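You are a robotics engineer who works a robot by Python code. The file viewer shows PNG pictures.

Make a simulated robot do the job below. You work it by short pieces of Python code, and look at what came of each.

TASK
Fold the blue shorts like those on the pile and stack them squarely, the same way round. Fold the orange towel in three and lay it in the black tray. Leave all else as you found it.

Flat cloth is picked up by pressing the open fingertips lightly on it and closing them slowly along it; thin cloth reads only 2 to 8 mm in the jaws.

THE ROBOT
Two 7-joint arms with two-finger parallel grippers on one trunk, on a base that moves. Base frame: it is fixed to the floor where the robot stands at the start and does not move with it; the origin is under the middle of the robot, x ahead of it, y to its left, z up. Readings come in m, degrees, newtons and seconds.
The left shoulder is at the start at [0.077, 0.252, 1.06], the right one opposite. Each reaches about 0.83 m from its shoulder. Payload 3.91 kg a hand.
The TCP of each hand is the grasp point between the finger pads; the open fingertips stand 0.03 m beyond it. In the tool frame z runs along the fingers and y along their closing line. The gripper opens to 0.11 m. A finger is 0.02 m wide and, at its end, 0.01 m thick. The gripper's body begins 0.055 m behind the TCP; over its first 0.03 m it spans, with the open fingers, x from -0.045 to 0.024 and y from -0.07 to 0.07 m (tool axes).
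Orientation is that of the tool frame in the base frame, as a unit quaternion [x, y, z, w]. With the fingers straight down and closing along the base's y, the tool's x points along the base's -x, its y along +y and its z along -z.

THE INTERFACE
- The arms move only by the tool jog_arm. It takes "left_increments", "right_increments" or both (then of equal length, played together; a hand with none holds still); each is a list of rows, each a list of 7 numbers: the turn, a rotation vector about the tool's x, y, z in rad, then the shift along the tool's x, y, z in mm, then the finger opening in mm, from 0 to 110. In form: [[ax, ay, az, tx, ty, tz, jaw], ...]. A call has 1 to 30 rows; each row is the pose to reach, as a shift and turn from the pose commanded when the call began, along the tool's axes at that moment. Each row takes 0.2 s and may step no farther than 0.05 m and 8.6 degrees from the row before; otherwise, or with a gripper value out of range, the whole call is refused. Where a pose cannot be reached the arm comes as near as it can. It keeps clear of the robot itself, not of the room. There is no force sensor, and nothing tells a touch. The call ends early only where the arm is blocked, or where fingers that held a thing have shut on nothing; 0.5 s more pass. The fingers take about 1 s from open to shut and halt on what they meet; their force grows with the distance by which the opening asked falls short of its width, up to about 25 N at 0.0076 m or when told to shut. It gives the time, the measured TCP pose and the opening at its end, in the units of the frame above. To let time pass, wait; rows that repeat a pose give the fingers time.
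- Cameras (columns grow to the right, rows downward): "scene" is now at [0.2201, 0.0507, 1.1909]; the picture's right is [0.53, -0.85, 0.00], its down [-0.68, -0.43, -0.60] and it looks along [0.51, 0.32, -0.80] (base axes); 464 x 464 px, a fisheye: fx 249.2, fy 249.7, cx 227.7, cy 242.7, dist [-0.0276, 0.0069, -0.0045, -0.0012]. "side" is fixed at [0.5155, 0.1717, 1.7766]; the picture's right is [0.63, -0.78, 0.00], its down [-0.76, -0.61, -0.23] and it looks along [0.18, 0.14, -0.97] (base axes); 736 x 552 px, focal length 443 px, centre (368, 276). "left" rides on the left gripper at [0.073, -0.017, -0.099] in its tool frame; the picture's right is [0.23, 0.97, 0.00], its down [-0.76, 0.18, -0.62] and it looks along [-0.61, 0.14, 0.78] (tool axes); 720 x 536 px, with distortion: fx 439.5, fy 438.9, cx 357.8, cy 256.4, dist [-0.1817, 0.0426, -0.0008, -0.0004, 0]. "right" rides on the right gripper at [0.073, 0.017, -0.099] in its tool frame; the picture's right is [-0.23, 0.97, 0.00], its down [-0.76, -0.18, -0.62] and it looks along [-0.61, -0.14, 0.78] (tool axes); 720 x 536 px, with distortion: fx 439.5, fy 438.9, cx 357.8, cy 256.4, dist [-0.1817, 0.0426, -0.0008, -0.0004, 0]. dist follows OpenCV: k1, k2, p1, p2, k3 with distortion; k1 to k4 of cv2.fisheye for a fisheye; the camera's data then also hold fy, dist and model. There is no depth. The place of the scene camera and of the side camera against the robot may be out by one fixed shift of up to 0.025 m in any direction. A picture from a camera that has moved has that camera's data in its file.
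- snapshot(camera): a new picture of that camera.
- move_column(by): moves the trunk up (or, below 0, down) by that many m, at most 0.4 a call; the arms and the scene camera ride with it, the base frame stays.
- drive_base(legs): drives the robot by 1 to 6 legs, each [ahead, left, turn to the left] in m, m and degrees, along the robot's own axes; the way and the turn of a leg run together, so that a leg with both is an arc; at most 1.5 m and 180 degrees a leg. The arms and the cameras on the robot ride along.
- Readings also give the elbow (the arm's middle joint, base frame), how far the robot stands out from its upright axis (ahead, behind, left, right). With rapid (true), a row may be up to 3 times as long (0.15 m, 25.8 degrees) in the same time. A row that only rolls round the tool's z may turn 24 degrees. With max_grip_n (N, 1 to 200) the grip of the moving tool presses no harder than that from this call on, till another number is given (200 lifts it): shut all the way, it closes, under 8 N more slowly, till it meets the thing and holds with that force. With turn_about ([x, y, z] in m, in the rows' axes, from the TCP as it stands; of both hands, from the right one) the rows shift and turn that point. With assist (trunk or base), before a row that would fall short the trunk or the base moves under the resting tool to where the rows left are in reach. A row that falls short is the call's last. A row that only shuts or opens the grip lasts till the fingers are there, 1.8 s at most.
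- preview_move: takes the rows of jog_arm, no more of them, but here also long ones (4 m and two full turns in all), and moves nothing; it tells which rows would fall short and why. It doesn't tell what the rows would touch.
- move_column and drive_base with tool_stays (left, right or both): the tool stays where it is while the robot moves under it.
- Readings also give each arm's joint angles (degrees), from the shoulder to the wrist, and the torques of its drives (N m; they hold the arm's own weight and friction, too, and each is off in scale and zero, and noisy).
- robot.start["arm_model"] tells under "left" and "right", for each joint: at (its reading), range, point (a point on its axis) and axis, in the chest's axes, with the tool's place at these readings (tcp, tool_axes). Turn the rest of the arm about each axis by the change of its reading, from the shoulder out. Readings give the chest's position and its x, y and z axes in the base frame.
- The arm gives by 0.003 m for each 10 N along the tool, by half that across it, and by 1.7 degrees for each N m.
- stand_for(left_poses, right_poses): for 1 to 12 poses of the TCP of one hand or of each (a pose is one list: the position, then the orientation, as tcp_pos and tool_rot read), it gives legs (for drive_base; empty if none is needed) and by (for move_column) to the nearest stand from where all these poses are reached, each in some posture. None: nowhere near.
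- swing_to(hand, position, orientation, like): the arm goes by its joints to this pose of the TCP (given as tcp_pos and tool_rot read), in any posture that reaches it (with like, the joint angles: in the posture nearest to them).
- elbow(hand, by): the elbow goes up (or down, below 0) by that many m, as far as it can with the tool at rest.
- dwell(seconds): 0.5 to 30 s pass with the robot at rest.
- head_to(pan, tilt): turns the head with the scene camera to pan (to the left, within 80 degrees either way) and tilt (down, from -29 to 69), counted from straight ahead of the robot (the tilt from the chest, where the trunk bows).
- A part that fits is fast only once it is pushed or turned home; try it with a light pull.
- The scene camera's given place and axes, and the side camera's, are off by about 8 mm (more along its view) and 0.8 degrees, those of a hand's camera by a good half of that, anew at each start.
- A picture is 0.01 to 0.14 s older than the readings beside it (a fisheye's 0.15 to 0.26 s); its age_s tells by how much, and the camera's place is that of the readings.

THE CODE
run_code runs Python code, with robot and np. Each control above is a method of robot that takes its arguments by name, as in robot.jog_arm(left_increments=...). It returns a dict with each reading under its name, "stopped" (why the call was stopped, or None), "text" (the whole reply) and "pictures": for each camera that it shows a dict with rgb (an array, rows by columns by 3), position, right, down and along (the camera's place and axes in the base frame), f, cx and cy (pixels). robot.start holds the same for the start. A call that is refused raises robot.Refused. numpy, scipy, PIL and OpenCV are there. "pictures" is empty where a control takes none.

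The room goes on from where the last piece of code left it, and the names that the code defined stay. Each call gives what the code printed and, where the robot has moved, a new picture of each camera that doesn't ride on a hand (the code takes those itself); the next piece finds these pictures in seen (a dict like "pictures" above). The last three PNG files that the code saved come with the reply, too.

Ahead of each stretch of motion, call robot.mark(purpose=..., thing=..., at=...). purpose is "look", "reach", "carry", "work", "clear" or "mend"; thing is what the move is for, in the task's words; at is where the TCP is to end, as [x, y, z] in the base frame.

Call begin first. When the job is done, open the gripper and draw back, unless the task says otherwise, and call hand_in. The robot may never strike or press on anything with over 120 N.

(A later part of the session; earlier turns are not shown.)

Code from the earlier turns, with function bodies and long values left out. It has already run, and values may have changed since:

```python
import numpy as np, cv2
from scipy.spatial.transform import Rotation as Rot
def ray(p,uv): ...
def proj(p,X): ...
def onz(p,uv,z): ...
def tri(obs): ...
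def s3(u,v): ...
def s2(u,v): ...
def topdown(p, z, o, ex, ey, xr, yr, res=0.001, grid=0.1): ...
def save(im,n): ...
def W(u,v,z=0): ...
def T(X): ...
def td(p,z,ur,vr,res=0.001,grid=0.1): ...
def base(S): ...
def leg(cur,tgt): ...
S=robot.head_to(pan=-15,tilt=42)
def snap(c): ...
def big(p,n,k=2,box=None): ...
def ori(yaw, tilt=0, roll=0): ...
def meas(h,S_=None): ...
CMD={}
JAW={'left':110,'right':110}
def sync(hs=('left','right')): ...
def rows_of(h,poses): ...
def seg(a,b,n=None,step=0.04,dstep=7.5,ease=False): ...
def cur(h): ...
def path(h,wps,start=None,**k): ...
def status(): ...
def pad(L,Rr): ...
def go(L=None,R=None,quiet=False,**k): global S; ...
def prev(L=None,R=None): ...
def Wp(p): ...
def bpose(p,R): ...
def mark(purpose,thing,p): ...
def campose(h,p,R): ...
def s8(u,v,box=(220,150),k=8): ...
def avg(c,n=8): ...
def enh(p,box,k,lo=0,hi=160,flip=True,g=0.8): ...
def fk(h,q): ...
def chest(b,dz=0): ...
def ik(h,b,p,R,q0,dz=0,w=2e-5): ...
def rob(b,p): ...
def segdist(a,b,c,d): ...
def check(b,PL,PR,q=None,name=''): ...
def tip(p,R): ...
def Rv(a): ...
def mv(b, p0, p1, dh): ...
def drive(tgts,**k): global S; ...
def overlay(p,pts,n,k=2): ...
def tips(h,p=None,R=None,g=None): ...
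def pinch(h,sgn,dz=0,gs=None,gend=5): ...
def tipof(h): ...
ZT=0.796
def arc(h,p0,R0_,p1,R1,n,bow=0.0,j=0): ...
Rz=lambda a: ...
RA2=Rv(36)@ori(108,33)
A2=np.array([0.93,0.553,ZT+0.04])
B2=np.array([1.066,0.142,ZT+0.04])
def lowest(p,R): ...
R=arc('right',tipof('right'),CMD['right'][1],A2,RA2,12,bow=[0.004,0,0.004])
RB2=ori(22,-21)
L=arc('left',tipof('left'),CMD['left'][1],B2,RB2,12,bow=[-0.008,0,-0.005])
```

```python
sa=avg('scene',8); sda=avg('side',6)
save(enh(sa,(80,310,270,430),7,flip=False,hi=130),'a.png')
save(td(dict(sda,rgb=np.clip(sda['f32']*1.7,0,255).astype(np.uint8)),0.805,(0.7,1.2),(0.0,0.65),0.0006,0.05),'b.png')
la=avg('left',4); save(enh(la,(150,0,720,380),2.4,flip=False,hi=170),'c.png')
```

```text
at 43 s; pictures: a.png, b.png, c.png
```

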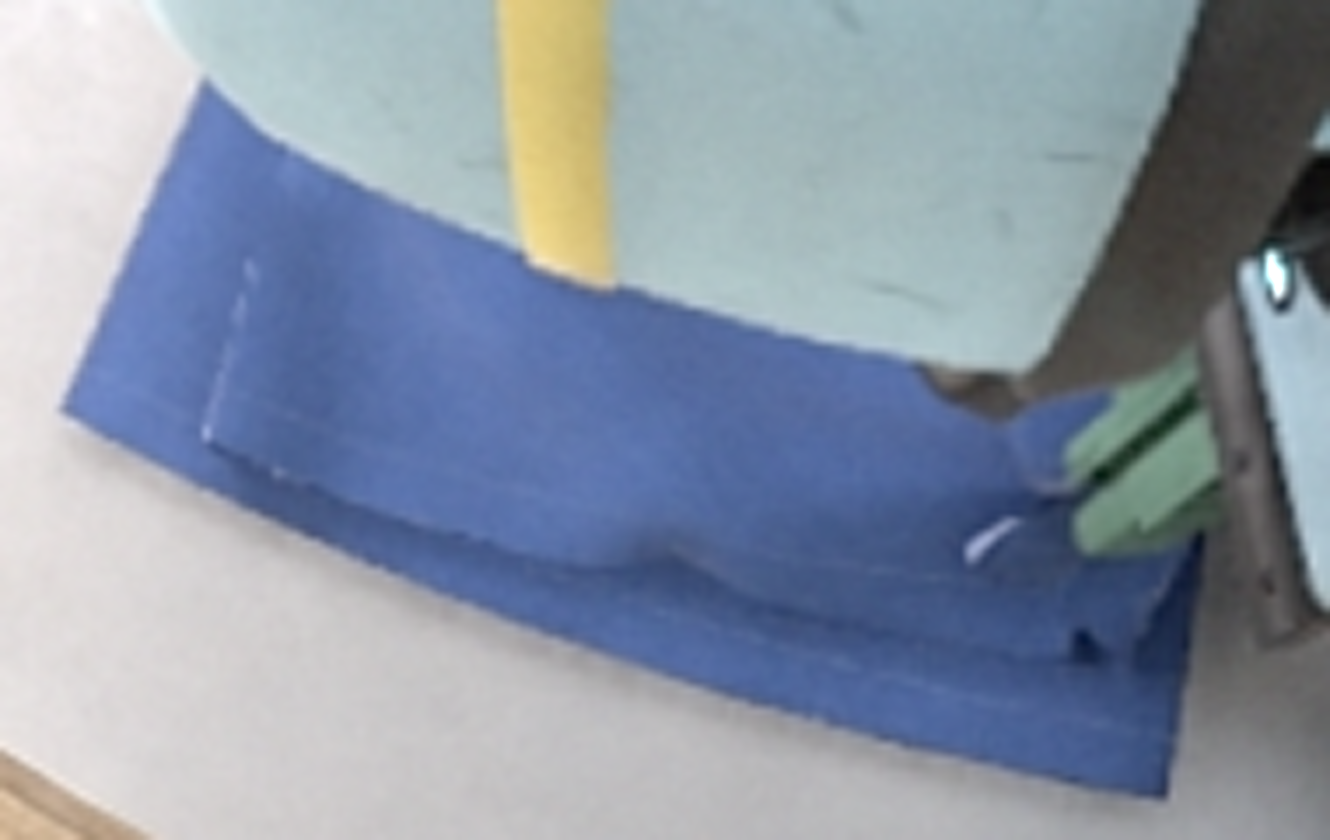

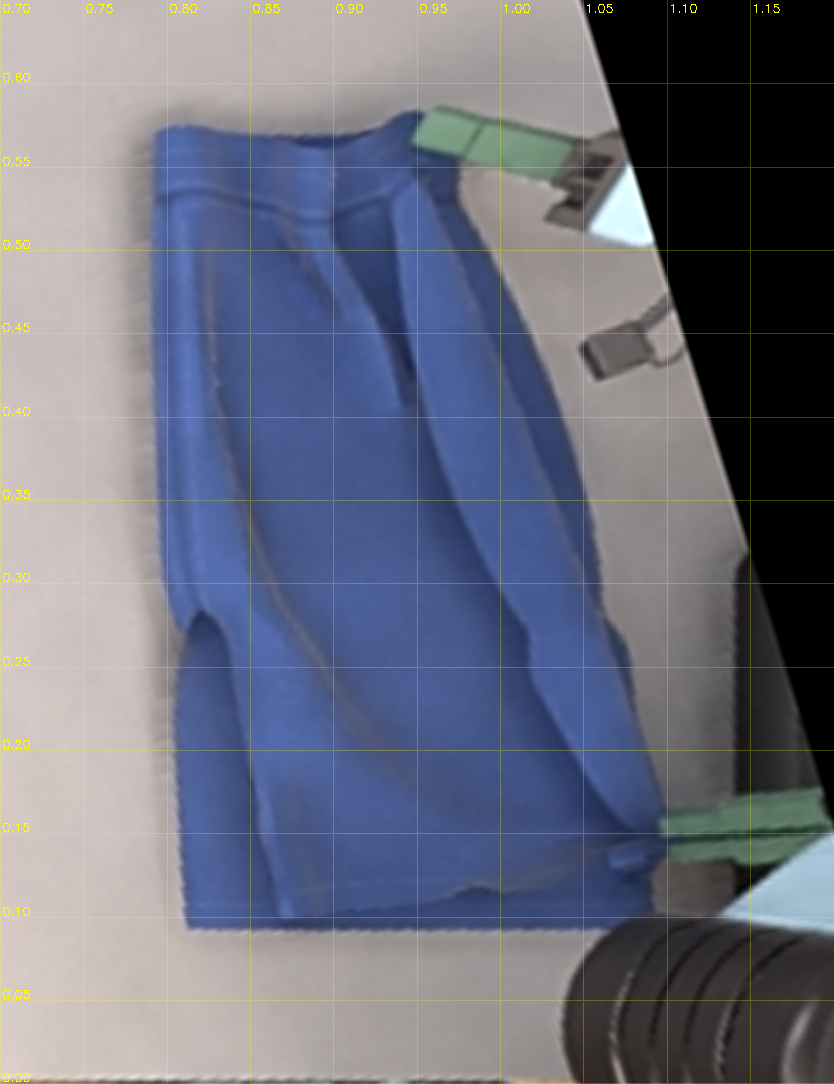

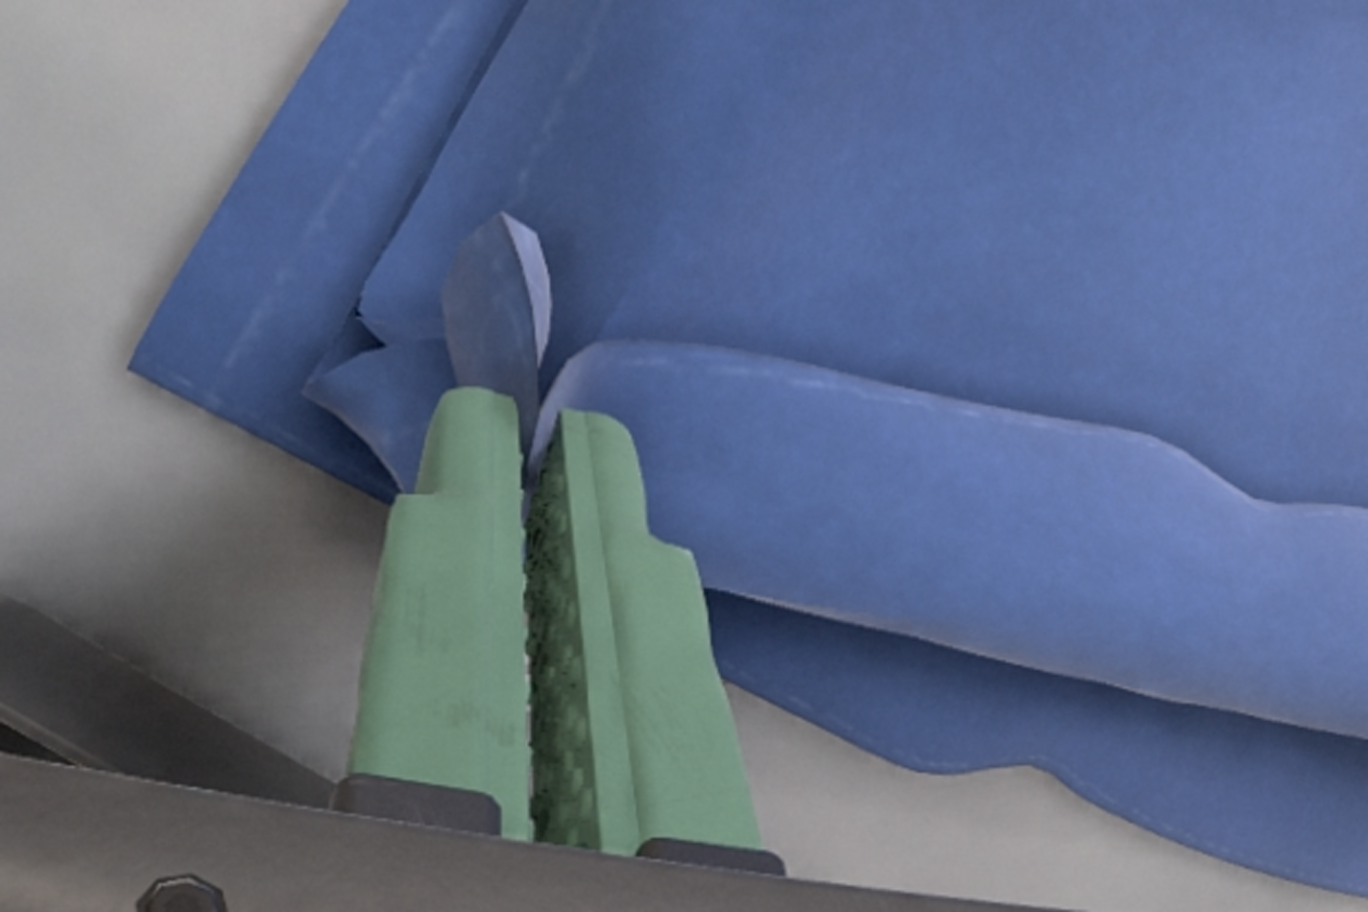

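```python
A3=np.array([0.85,0.55,ZT+0.10]); B3=np.array([0.845,0.135,ZT+0.235])
RA3=Rv(36)@ori(108,38); RB3=ori(5,-35)
q=check(base(S),(tip(B3,RB3),RB3),(tip(A3,RA3),RA3),None,'up')
L=arc('left',tipof('left'),CMD['left'][1],B3,RB3,11,bow=[-0.0,0,0.005]); R=arc('right',tipof('right'),CMD['right'][1],A3,RA3,11,bow=[0,0,0.002])
r=prev(L=L,R=R)
if 'every row' in r['text']:
    mark('mend','blue shorts',L[-1][0])
    go(L=L,R=R)
    def sideview(n='b.png',z=0.805,ur=(0.7,1.2),vr=(0.0,0.65),res=0.0006):
        sda=avg('side',4); save(td(dict(sda,rgb=np.clip(sda['f32']*1.7,0,255).astype(np.uint8)),z,ur,vr,res,0.05),n); return sda
    sideview(); sa=avg('scene',4); save(enh(sa,(60,170,330,430),4,flip=False,hi=150),'a.png')
```

```text
up left err 0.000 [ 157.   16. -101.  106.  105. -112.  -31.] sw 0.435 wrist [0.41 0.01 1.21] elb [0.35 0.32 1.24]
up right err 0.000 [ 113.   17.  -80.   62. -135.   41.  -98.] sw 0.580 wrist [ 0.64 -0.13  1.01] elb [ 0.4  -0.32  1.01]
   arms apart 0.308
every row is in reach
t 45.3 stopped None base [  1.1752  -0.2057 118.2   ] trunk [-0.324, 0.19]
left [0.8611 0.137  1.0557] err [-1.   0.5  0.1] 0.6 gap 0.0042 q [157.7, 15.9, -102.1, 105.7, 105.3, -110.6, -31.6] elb [ 0.7327 -0.0489  1.2471]
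right [0.868  0.532  0.9114] err [-0.5 -0.4 -0.4] 0.1 gap 0.0022 q [112.2, 17.0, -80.1, 61.9, -135.7, 41.2, -97.8] elb [1.2692 0.299  1.0101]
at 46 s; pictures: scene, side, b.png, a.png
```

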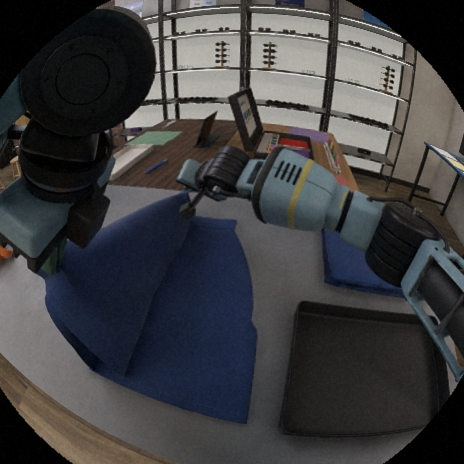

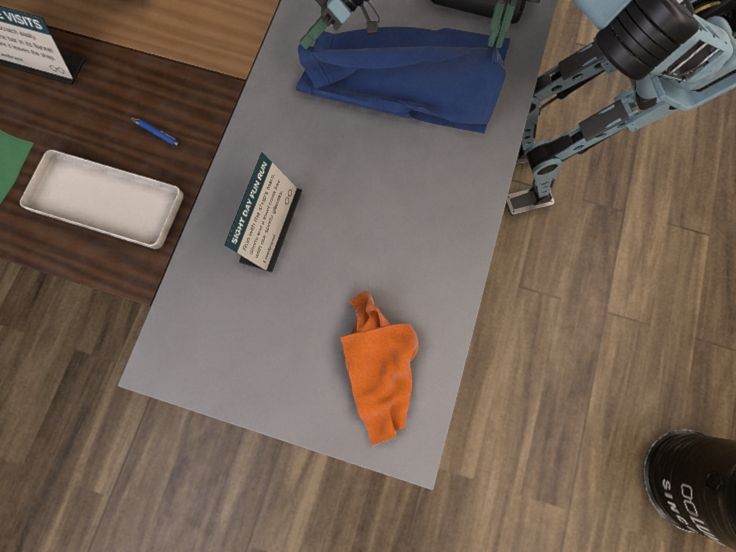

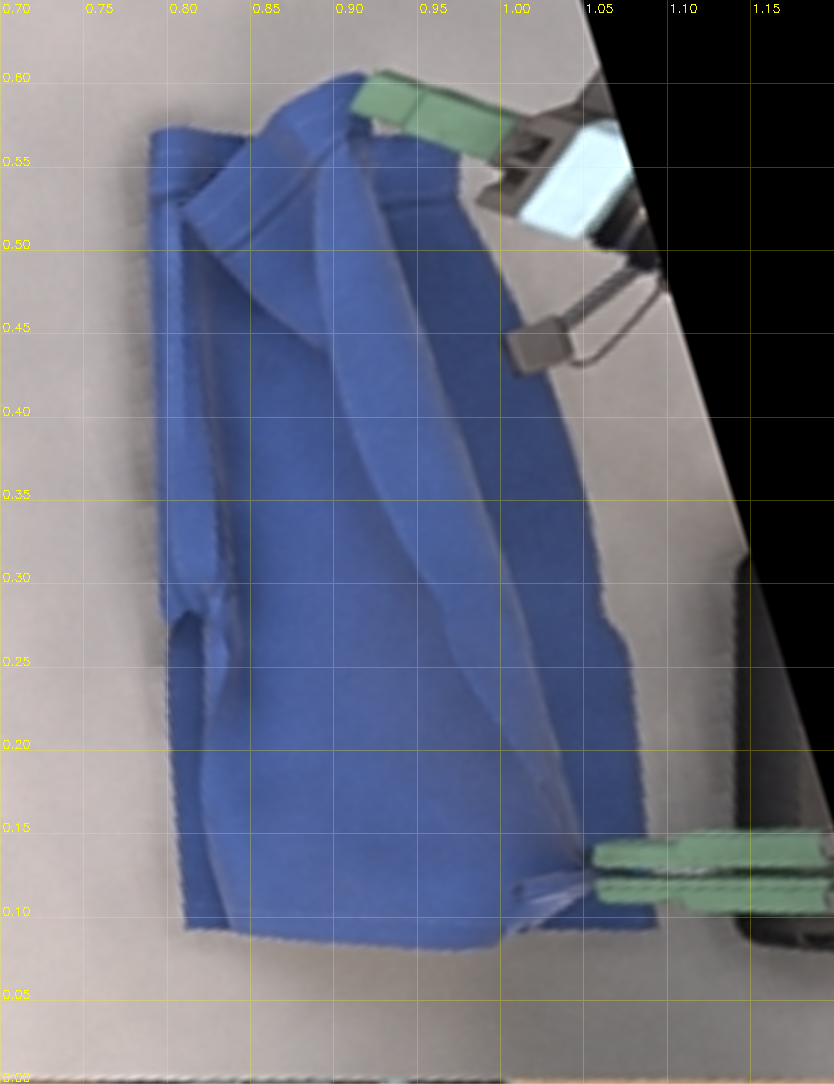

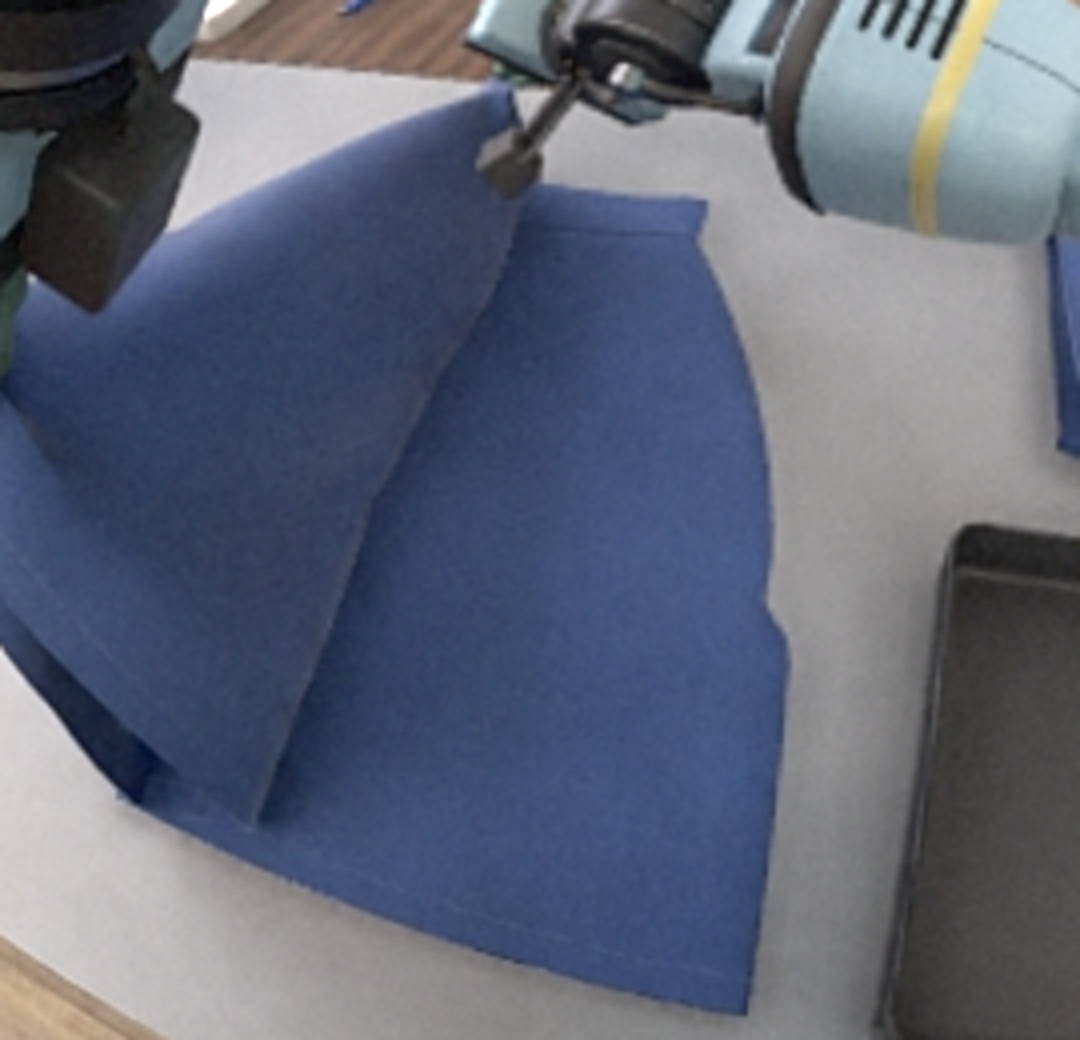

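```python
A4=np.array([0.815,0.55,ZT+0.12]); B4=np.array([0.785,0.135,ZT+0.28])
RA4=RA3; RB4=ori(5,-25)
q=check(base(S),(tip(B4,RB4),RB4),(tip(A4,RA4),RA4),None,'up')
L=arc('left',tipof('left'),CMD['left'][1],B4,RB4,6,bow=[0.008,0,0.008]); R=arc('right',tipof('right'),CMD['right'][1],A4,RA4,6,bow=[0,0,0.002])
r=prev(L=L,R=R)
if 'every row' in r['text']:
    mark('mend','blue shorts',L[-1][0])
    go(L=L,R=R)
    sideview(); sa=avg('scene',4); save(enh(sa,(30,170,300,430),4,flip=False,hi=150),'a.png'); big(snap('left'),'c.png',1)
```

```text
up left err 0.000 [ 159.   27.  -99.  100.  106. -111.  -46.] sw 0.457 wrist [0.45 0.1  1.28] elb [0.33 0.38 1.24]
up right err 0.000 [ 115.   10.  -79.   52. -132.   41. -103.] sw 0.602 wrist [ 0.66 -0.1   1.03] elb [ 0.41 -0.28  1.02]
   arms apart 0.331
every row is in reach
t 47.5 stopped None base [  1.1752  -0.2057 118.2   ] trunk [-0.324, 0.19]
left [0.7963 0.1365 1.1029] err [-1.3  0.4 -0.3] 0.2 gap 0.0042 q [159.3, 27.6, -98.9, 100.6, 105.7, -111.0, -45.8] elb [ 0.6871 -0.0984  1.2429]
right [0.8328 0.5316 0.9327] err [-0.7 -0.8  0.9] 0.2 gap 0.0022 q [115.1, 9.8, -79.6, 52.0, -131.9, 40.9, -102.1] elb [1.2277 0.2868 1.0239]
at 49 s; pictures: scene, side, b.png, a.png, c.png
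```

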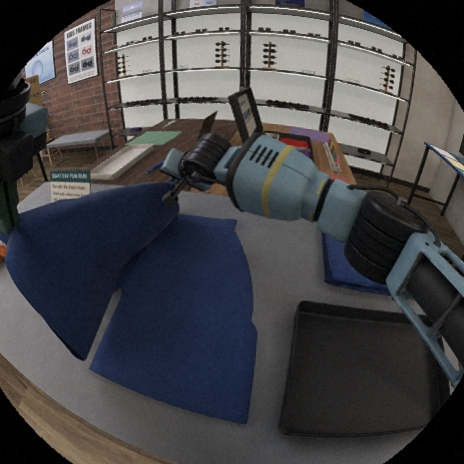

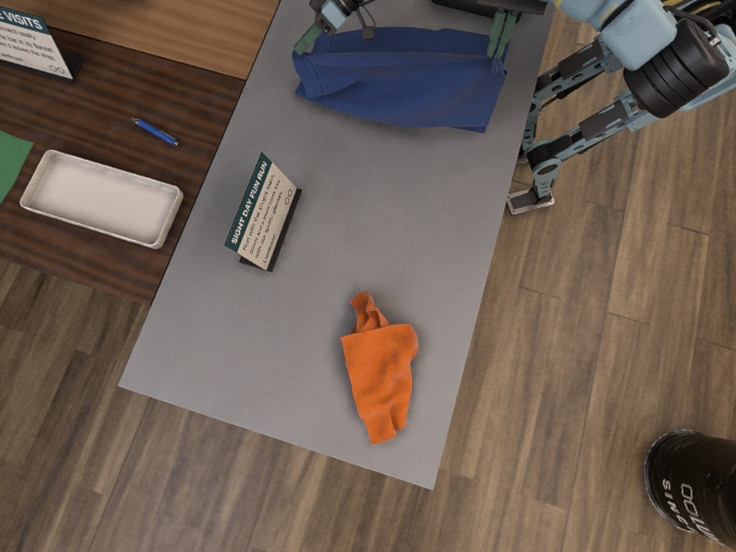

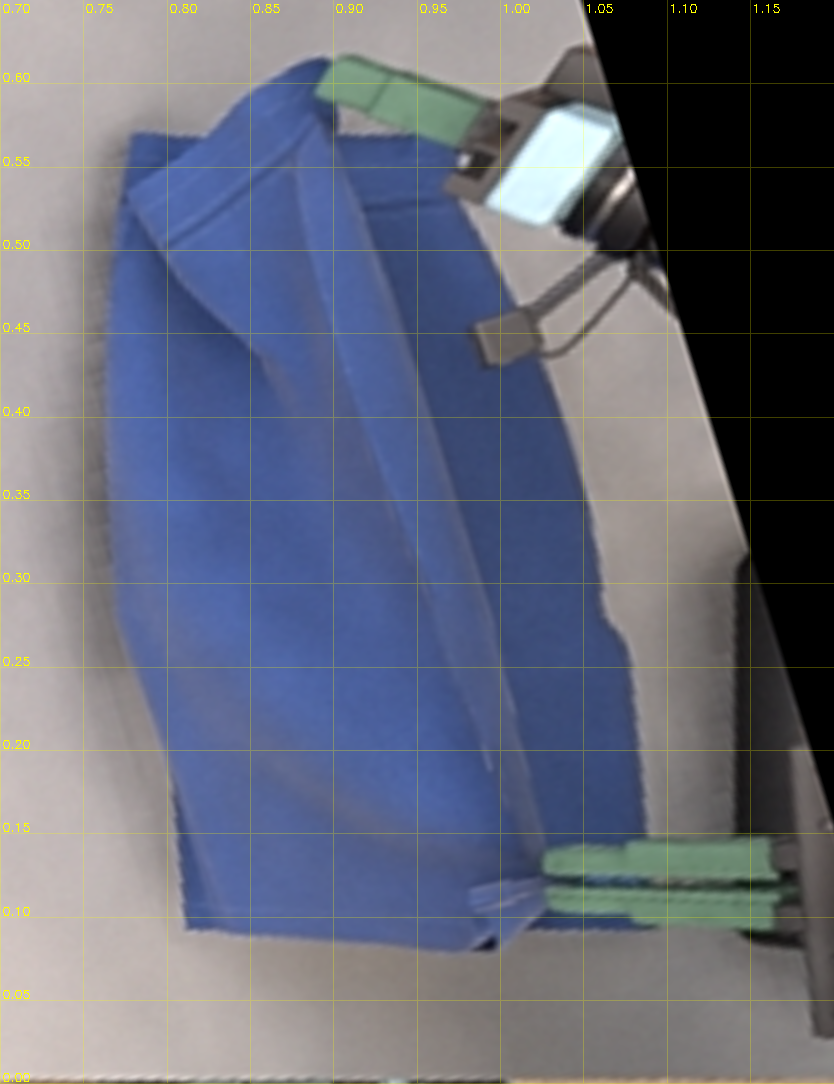

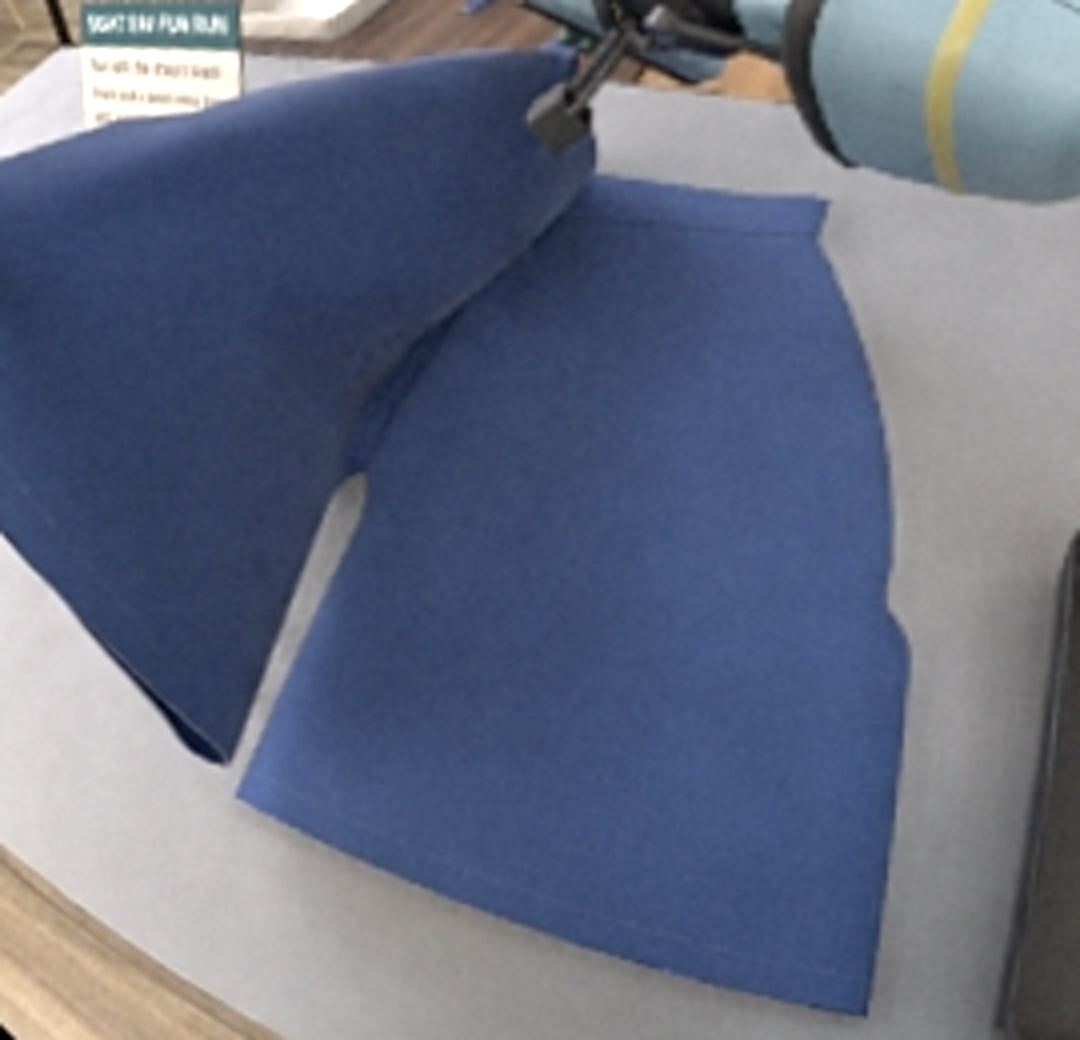

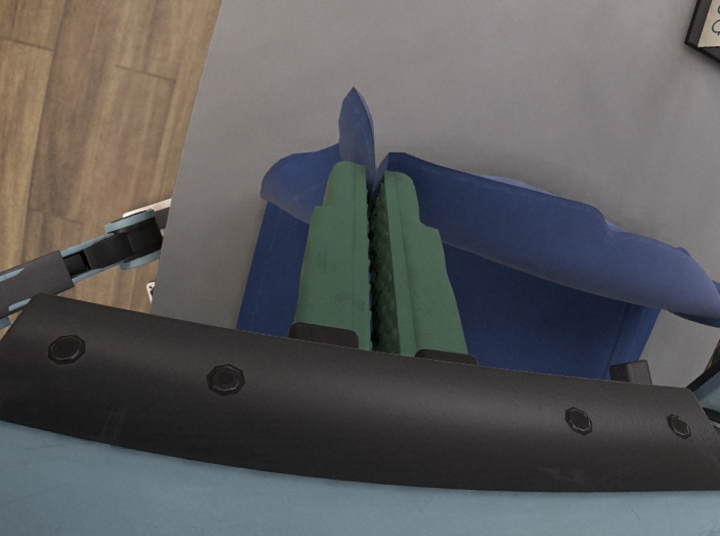

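```python
def tpath(h,wps,j=0):
    # waypoints (tip position, R, rows)
    p,R=tipof(h),CMD[h][1]; out=[]
    for p1,R1,n in wps:
        out+=[(tip(a,B),B,j) for a,B,_ in seg((p,R,j),(p1,R1,j),n=n)]; p,R=p1,R1
    return out
RB5=ori(5,-35)
L=tpath('left',[([0.775,0.133,ZT+0.255],RB4,2),([0.80,0.133,ZT+0.241],RB4,2),([0.83,0.133,ZT+0.228],ori(5,-30),2),([0.865,0.133,ZT+0.203],RB5,2),([0.90,0.133,ZT+0.172],RB5,2)])
R=tpath('right',[([0.815,0.55,ZT+0.12],RA4,2),([0.87,0.55,ZT+0.08],RA4,8)])
r=prev(L=L,R=R)
if 'every row' in r['text']:
    mark('work','blue shorts',L[-1][0])
    go(L=L,R=R)
    sideview(); sa=avg('scene',4); save(enh(sa,(30,170,300,430),4,flip=False,hi=150),'a.png'); big(snap('left'),'c.png',1)
```

```text
every row is in reach
t 51.4 stopped None base [  1.1752  -0.2056 118.2   ] trunk [-0.324, 0.19]
left [0.9165 0.1341 0.9928] err [-0.7 -0.4  0.2] 0.2 gap 0.0042 q [153.1, 7.3, -104.0, 108.1, 105.5, -105.8, -20.3] elb [ 0.7675 -0.0078  1.2259]
right [0.8886 0.5321 0.8922] err [ 0.1 -0.4  0.4] 0.1 gap 0.0022 q [110.1, 20.8, -80.4, 66.3, -138.0, 40.4, -95.8] elb [1.2908 0.3024 0.9979]
at 52 s; pictures: scene, side, b.png, a.png, c.png
```

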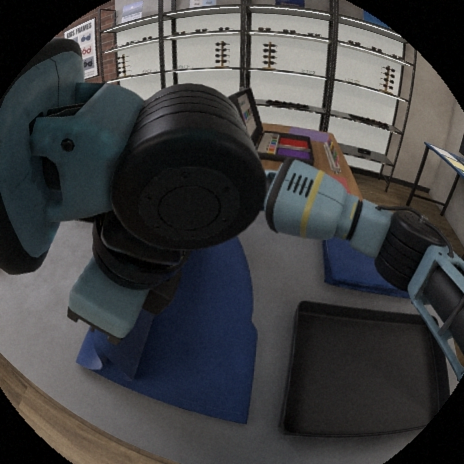

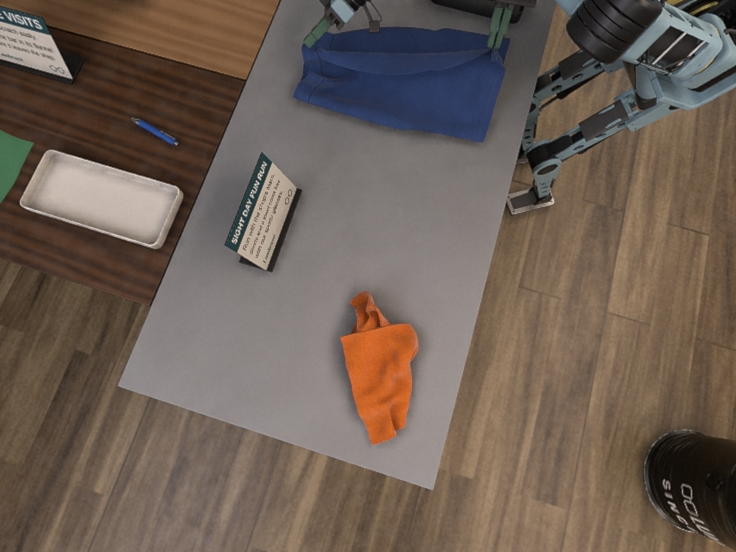

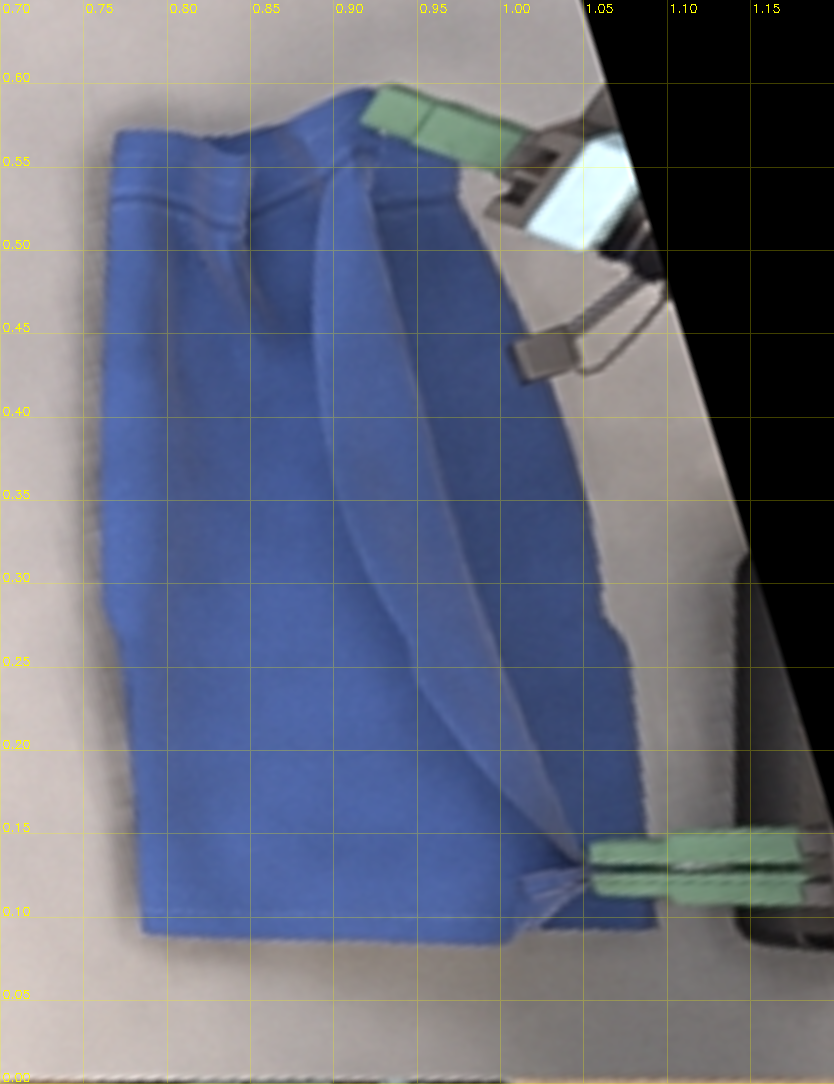

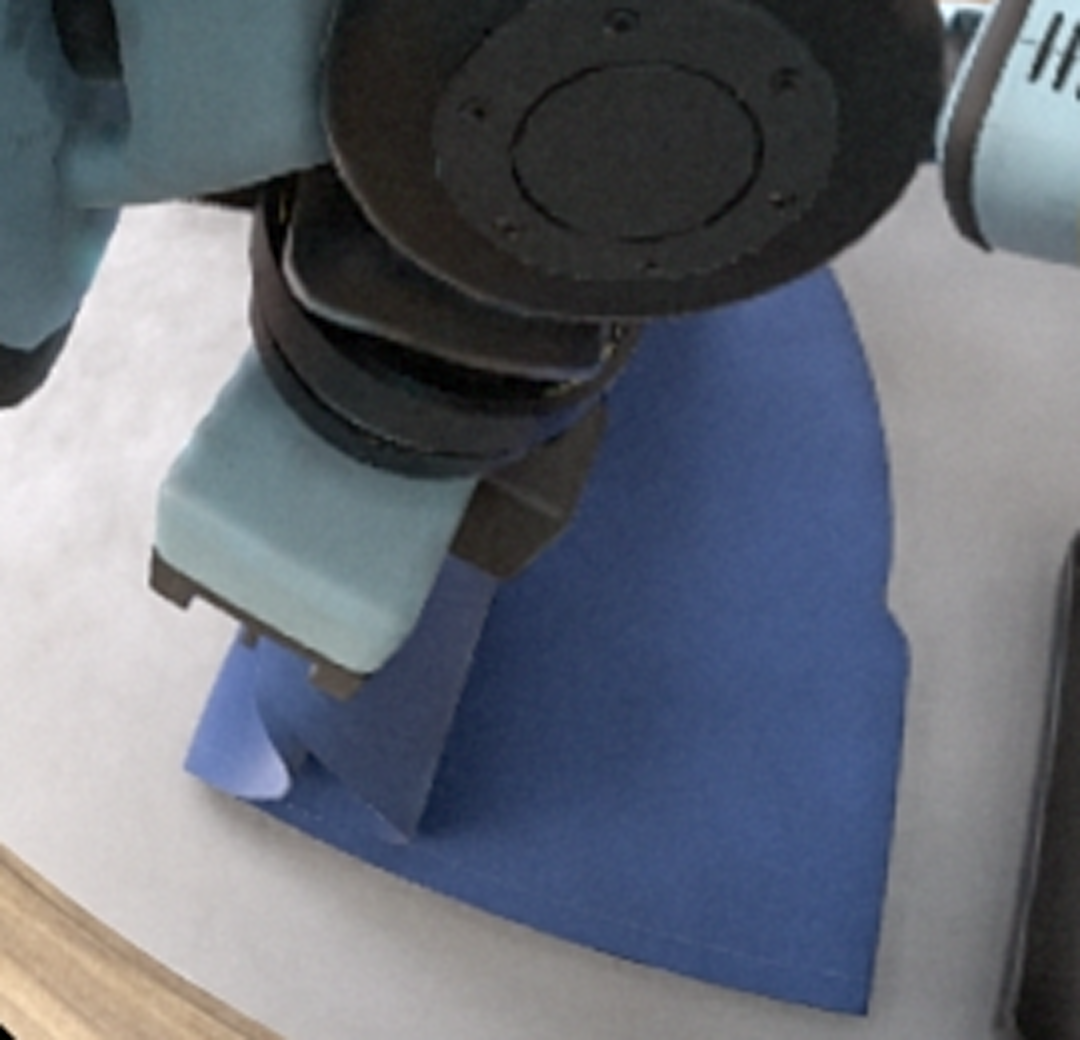

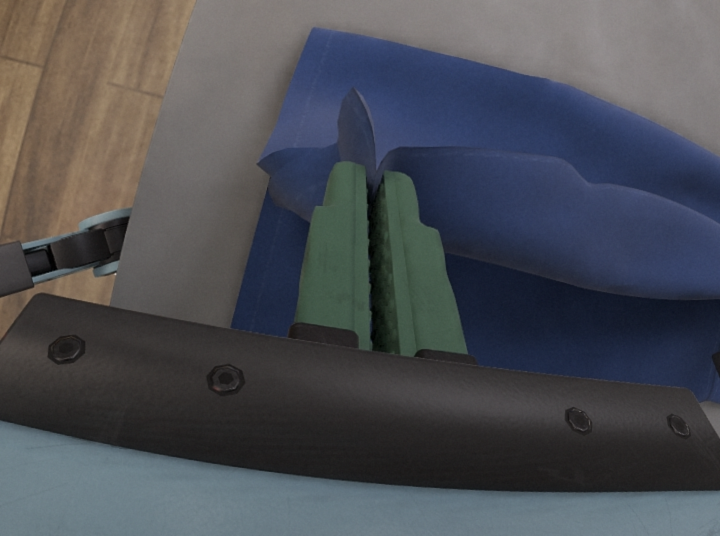

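```python
RB6=ori(10,-27)
L=tpath('left',[([0.965,0.134,ZT+0.118],RB5,4),([1.01,0.135,ZT+0.065],ori(8,-32),3),([1.035,0.136,ZT+0.035],RB6,3)])
R=tpath('right',[([0.925,0.552,ZT+0.036],RA2,10)])
r=prev(L=L,R=R)
if 'every row' in r['text']:
    mark('work','blue shorts',L[-1][0])
    go(L=L,R=R)
    sideview(); sa=avg('scene',4); save(enh(sa,(70,310,270,430),6,flip=False,hi=150),'a.png'); big(snap('left'),'c.png',1)
```

```text
every row is in reach
t 54.9 stopped None base [  1.1752  -0.2057 118.2   ] trunk [-0.324, 0.19]
left [1.0478 0.1381 0.8576] err [-0.6 -0.2 -0.1] 0.1 gap 0.0042 q [133.4, -11.3, -104.1, 98.4, 98.0, -99.4, -1.3] elb [0.8499 0.0658 1.1149]
right [0.9432 0.5362 0.8498] err [-0.7 -0.3  0.4] 0.3 gap 0.0022 q [107.1, 29.3, -81.5, 71.9, -130.4, 37.1, -102.1] elb [1.3412 0.307  0.9841]
at 55 s; pictures: scene, side, b.png, a.png, c.png
```

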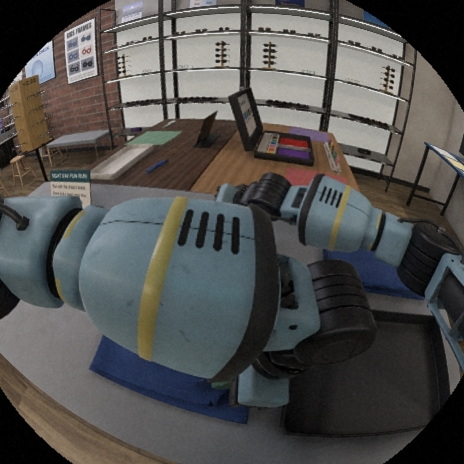

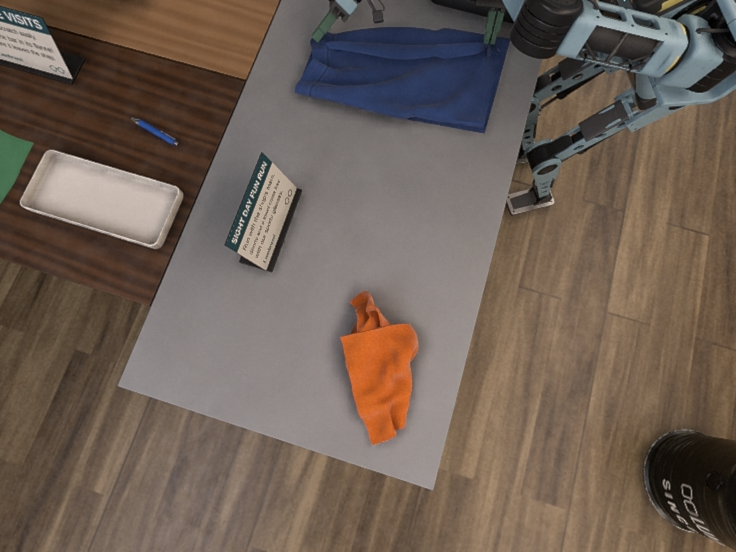

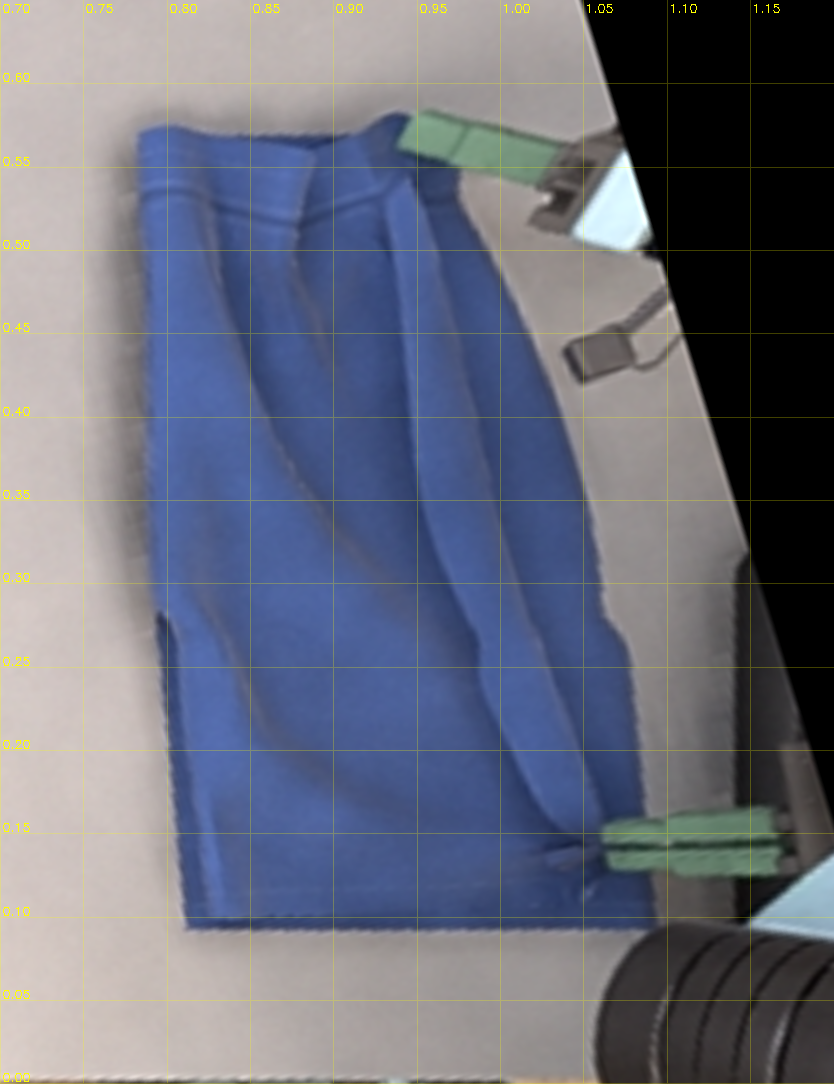

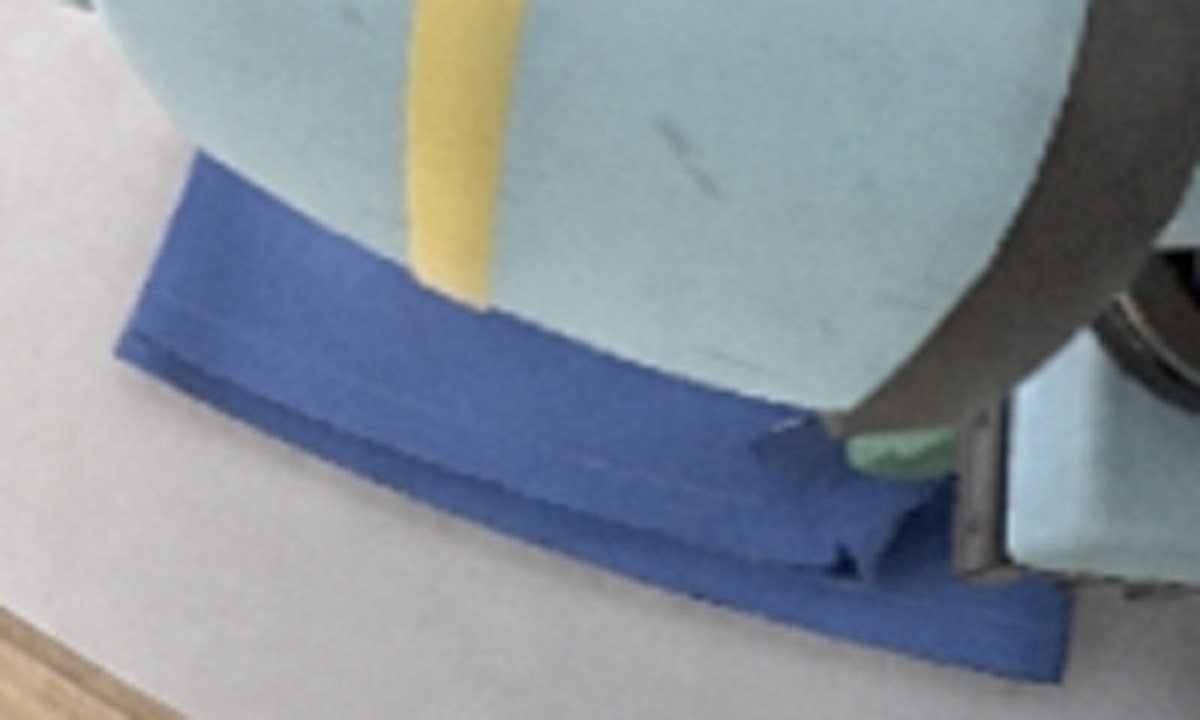

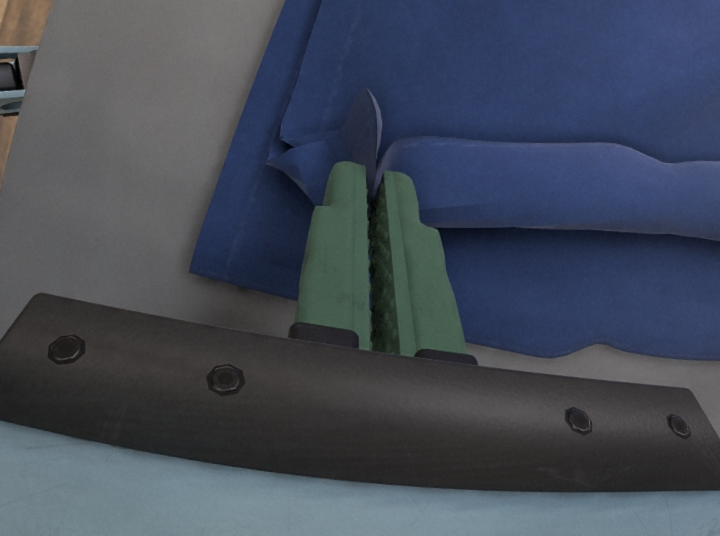

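```python
def jpath(h,wps):
    # waypoints (tip position, R, jaw, rows)
    p,R,j=tipof(h),CMD[h][1],JAW[h]; out=[]
    for p1,R1,j1,n in wps:
        out+=[(tip(a,B),B,g) for a,B,g in seg((p,R,j),(p1,R1,j1),n=n)]; p,R,j=p1,R1,j1
    return out
L=jpath('left',[([1.038,0.131,ZT+0.028],RB6,16,1),([1.048,0.123,ZT+0.022],ori(12,-24),34,2),([1.078,0.12,ZT+0.021],ori(15,-15),40,3)])
R=jpath('right',[([0.928,0.552,ZT+0.034],RA2,16,1),([0.945,0.55,ZT+0.036],RA2,28,2),([0.985,0.545,ZT+0.05],RA2,34,3)])
r=prev(L=L,R=R)
if 'every row' in r['text']:
    mark('clear','blue shorts',L[-1][0])
    go(L=L,R=R)
    sideview(); big(snap('right'),'a.png',1); big(snap('left'),'c.png',1)
```

```text
every row is in reach
t 56.8 stopped None base [  1.1752  -0.2057 118.2   ] trunk [-0.324, 0.19]
left [1.0846 0.1212 0.8467] err [-0.9 -0.8  0.7] 0.2 gap 0.0382 q [129.6, -9.5, -100.4, 102.7, 96.6, -92.1, 7.3] elb [0.8389 0.0656 1.096 ]
right [1.0036 0.5289 0.8641] err [-0.3 -0.5  0.7] 0.2 gap 0.0342 q [106.6, 40.2, -80.5, 84.4, -130.1, 38.9, -101.2] elb [1.4046 0.3063 0.9911]
at 57 s; pictures: scene, side, b.png, a.png, c.png
```

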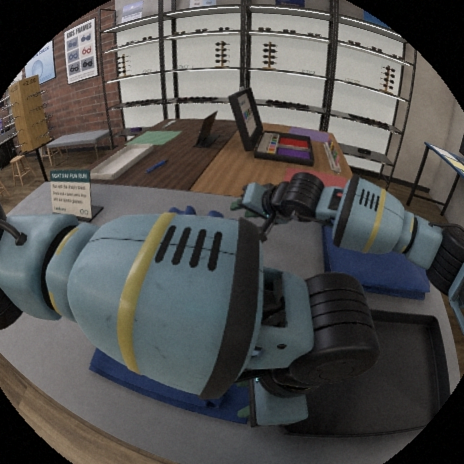

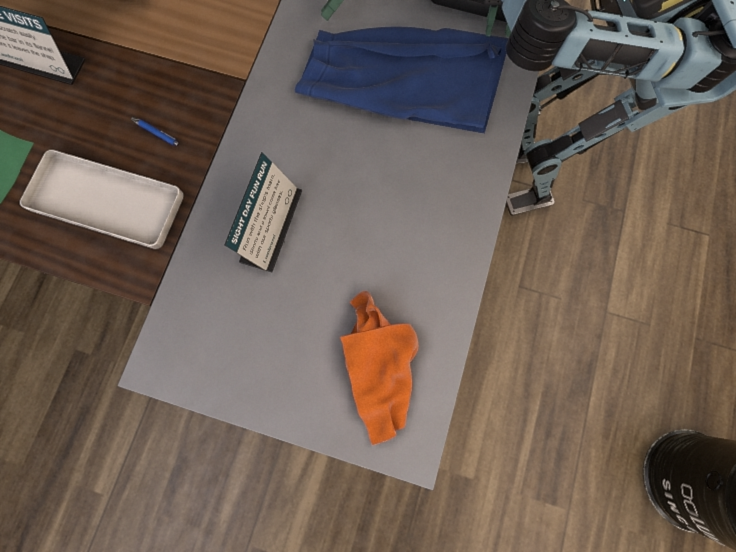

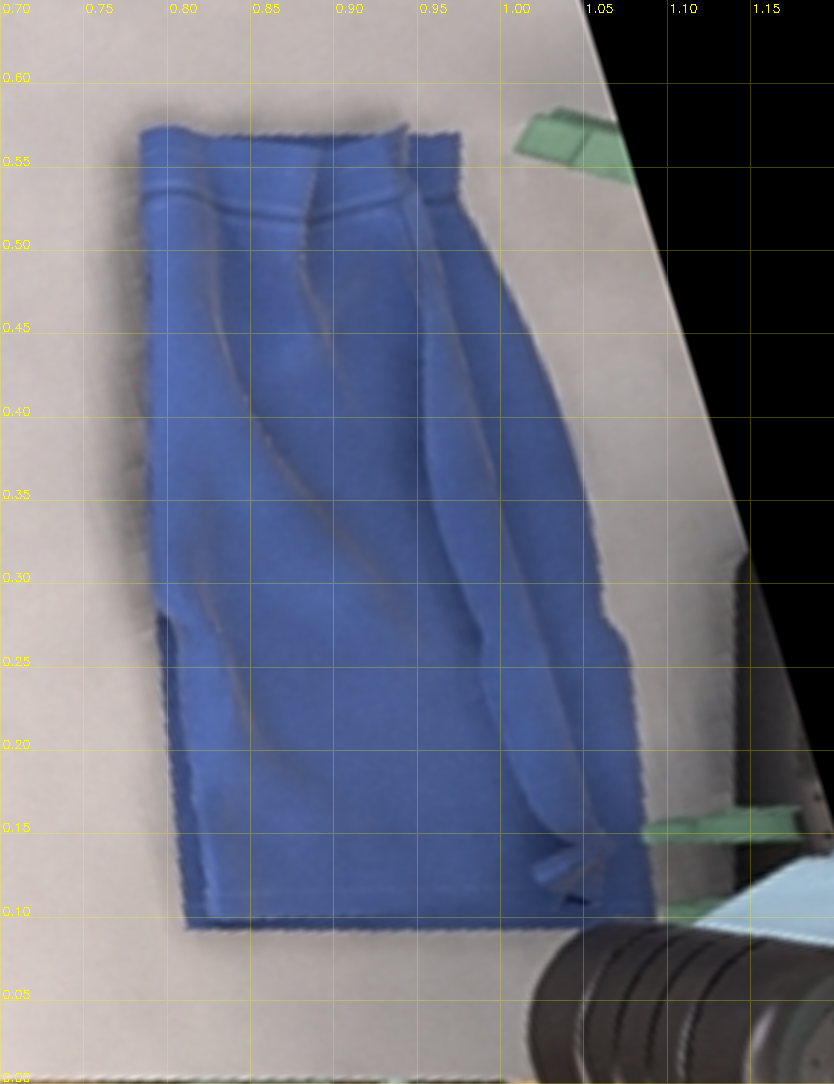

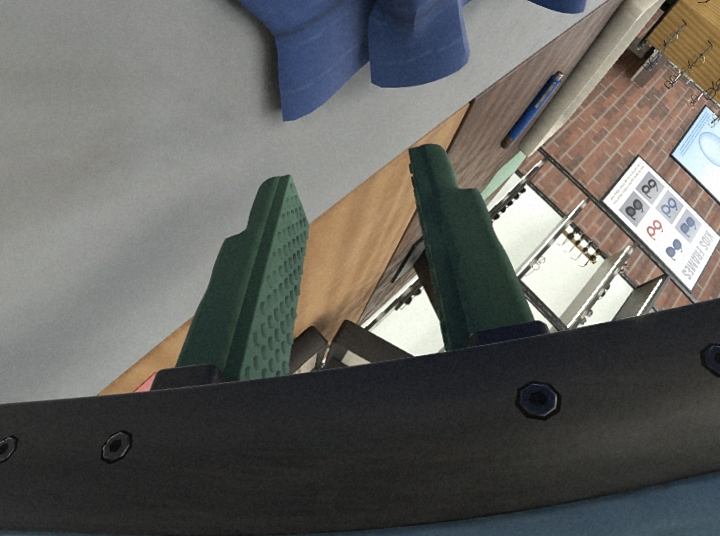

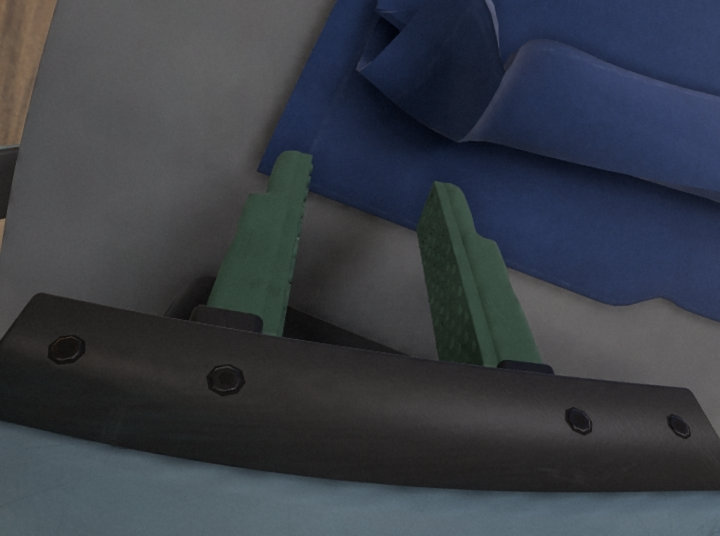

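```python
RL=ori(15,3); RR=ori(186,3)
Ls=np.array([0.955,0.215,ZT+0.06]); Rs=np.array([0.91,0.425,ZT+0.06])
q=check(base(S),(tip(Ls,RL),RL),(tip(Rs,RR),RR),None,'start')
q=check(base(S),(tip(Ls+[0.135,0.01,-0.047],ori(15,0)),ori(15,0)),(tip(Rs+[0.135,0.01,-0.047],RR),RR),q,'end')
L=jpath('left',[([1.06,0.13,ZT+0.07],ori(15,-10),60,3),(Ls,RL,100,10)])
R=jpath('right',[([0.98,0.525,ZT+0.085],Rot.from_rotvec(Rot.from_matrix(RR@RA2.T).as_rotvec()*3/13).as_matrix()@RA2,50,3),(Rs,RR,100,10)])
print(np.degrees(Rot.from_matrix(RR@RA2.T).magnitude()))
r=prev(L=L,R=R)
if 'every row' in r['text']:
    mark('mend','blue shorts',L[-1][0])
    go(L=L,R=R)
    pl=avg('left',3);pr=avg('right',3)
    save(enh(pl,(0,0,720,400),2,flip=False,hi=190),'a.png'); save(enh(pr,(0,0,720,400),2,flip=False,hi=190),'b.png')
```

```text
start left err 0.000 [128.  14. -94.  96.  96. -84. -21.] sw 0.472 wrist [0.48 0.01 1.08] elb [0.41 0.31 1.09]
start right err 0.089 [ 135.   14. -110.   76.  -90.   68. -169.] sw 0.541 wrist [ 0.58 -0.06  1.06] elb [ 0.4  -0.3   1.12]
   arms apart 0.125
end left err 0.000 [124.  -8. -97.  84.  93. -83. -11.] sw 0.515 wrist [ 0.42 -0.13  1.03] elb [0.4  0.18 1.07]
end right err 0.077 [ 144.   27. -130.   96.  -90.   54. -169.] sw 0.475 wrist [ 0.54 -0.17  1.01] elb [ 0.37 -0.38  1.16]
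   arms apart 0.121
99.39114105250474
right hand would fall short: row 8, 9, 10, 11, 12, 13 (row 8: joint 7 at its end (1 is at the shoulder); short by 0.009 m and 6.0 degrees; another posture of the arm reaches the last pose; with assist the robot looks for a place from which the rows are in reach)
at 57 s; pictures: scene, side
```

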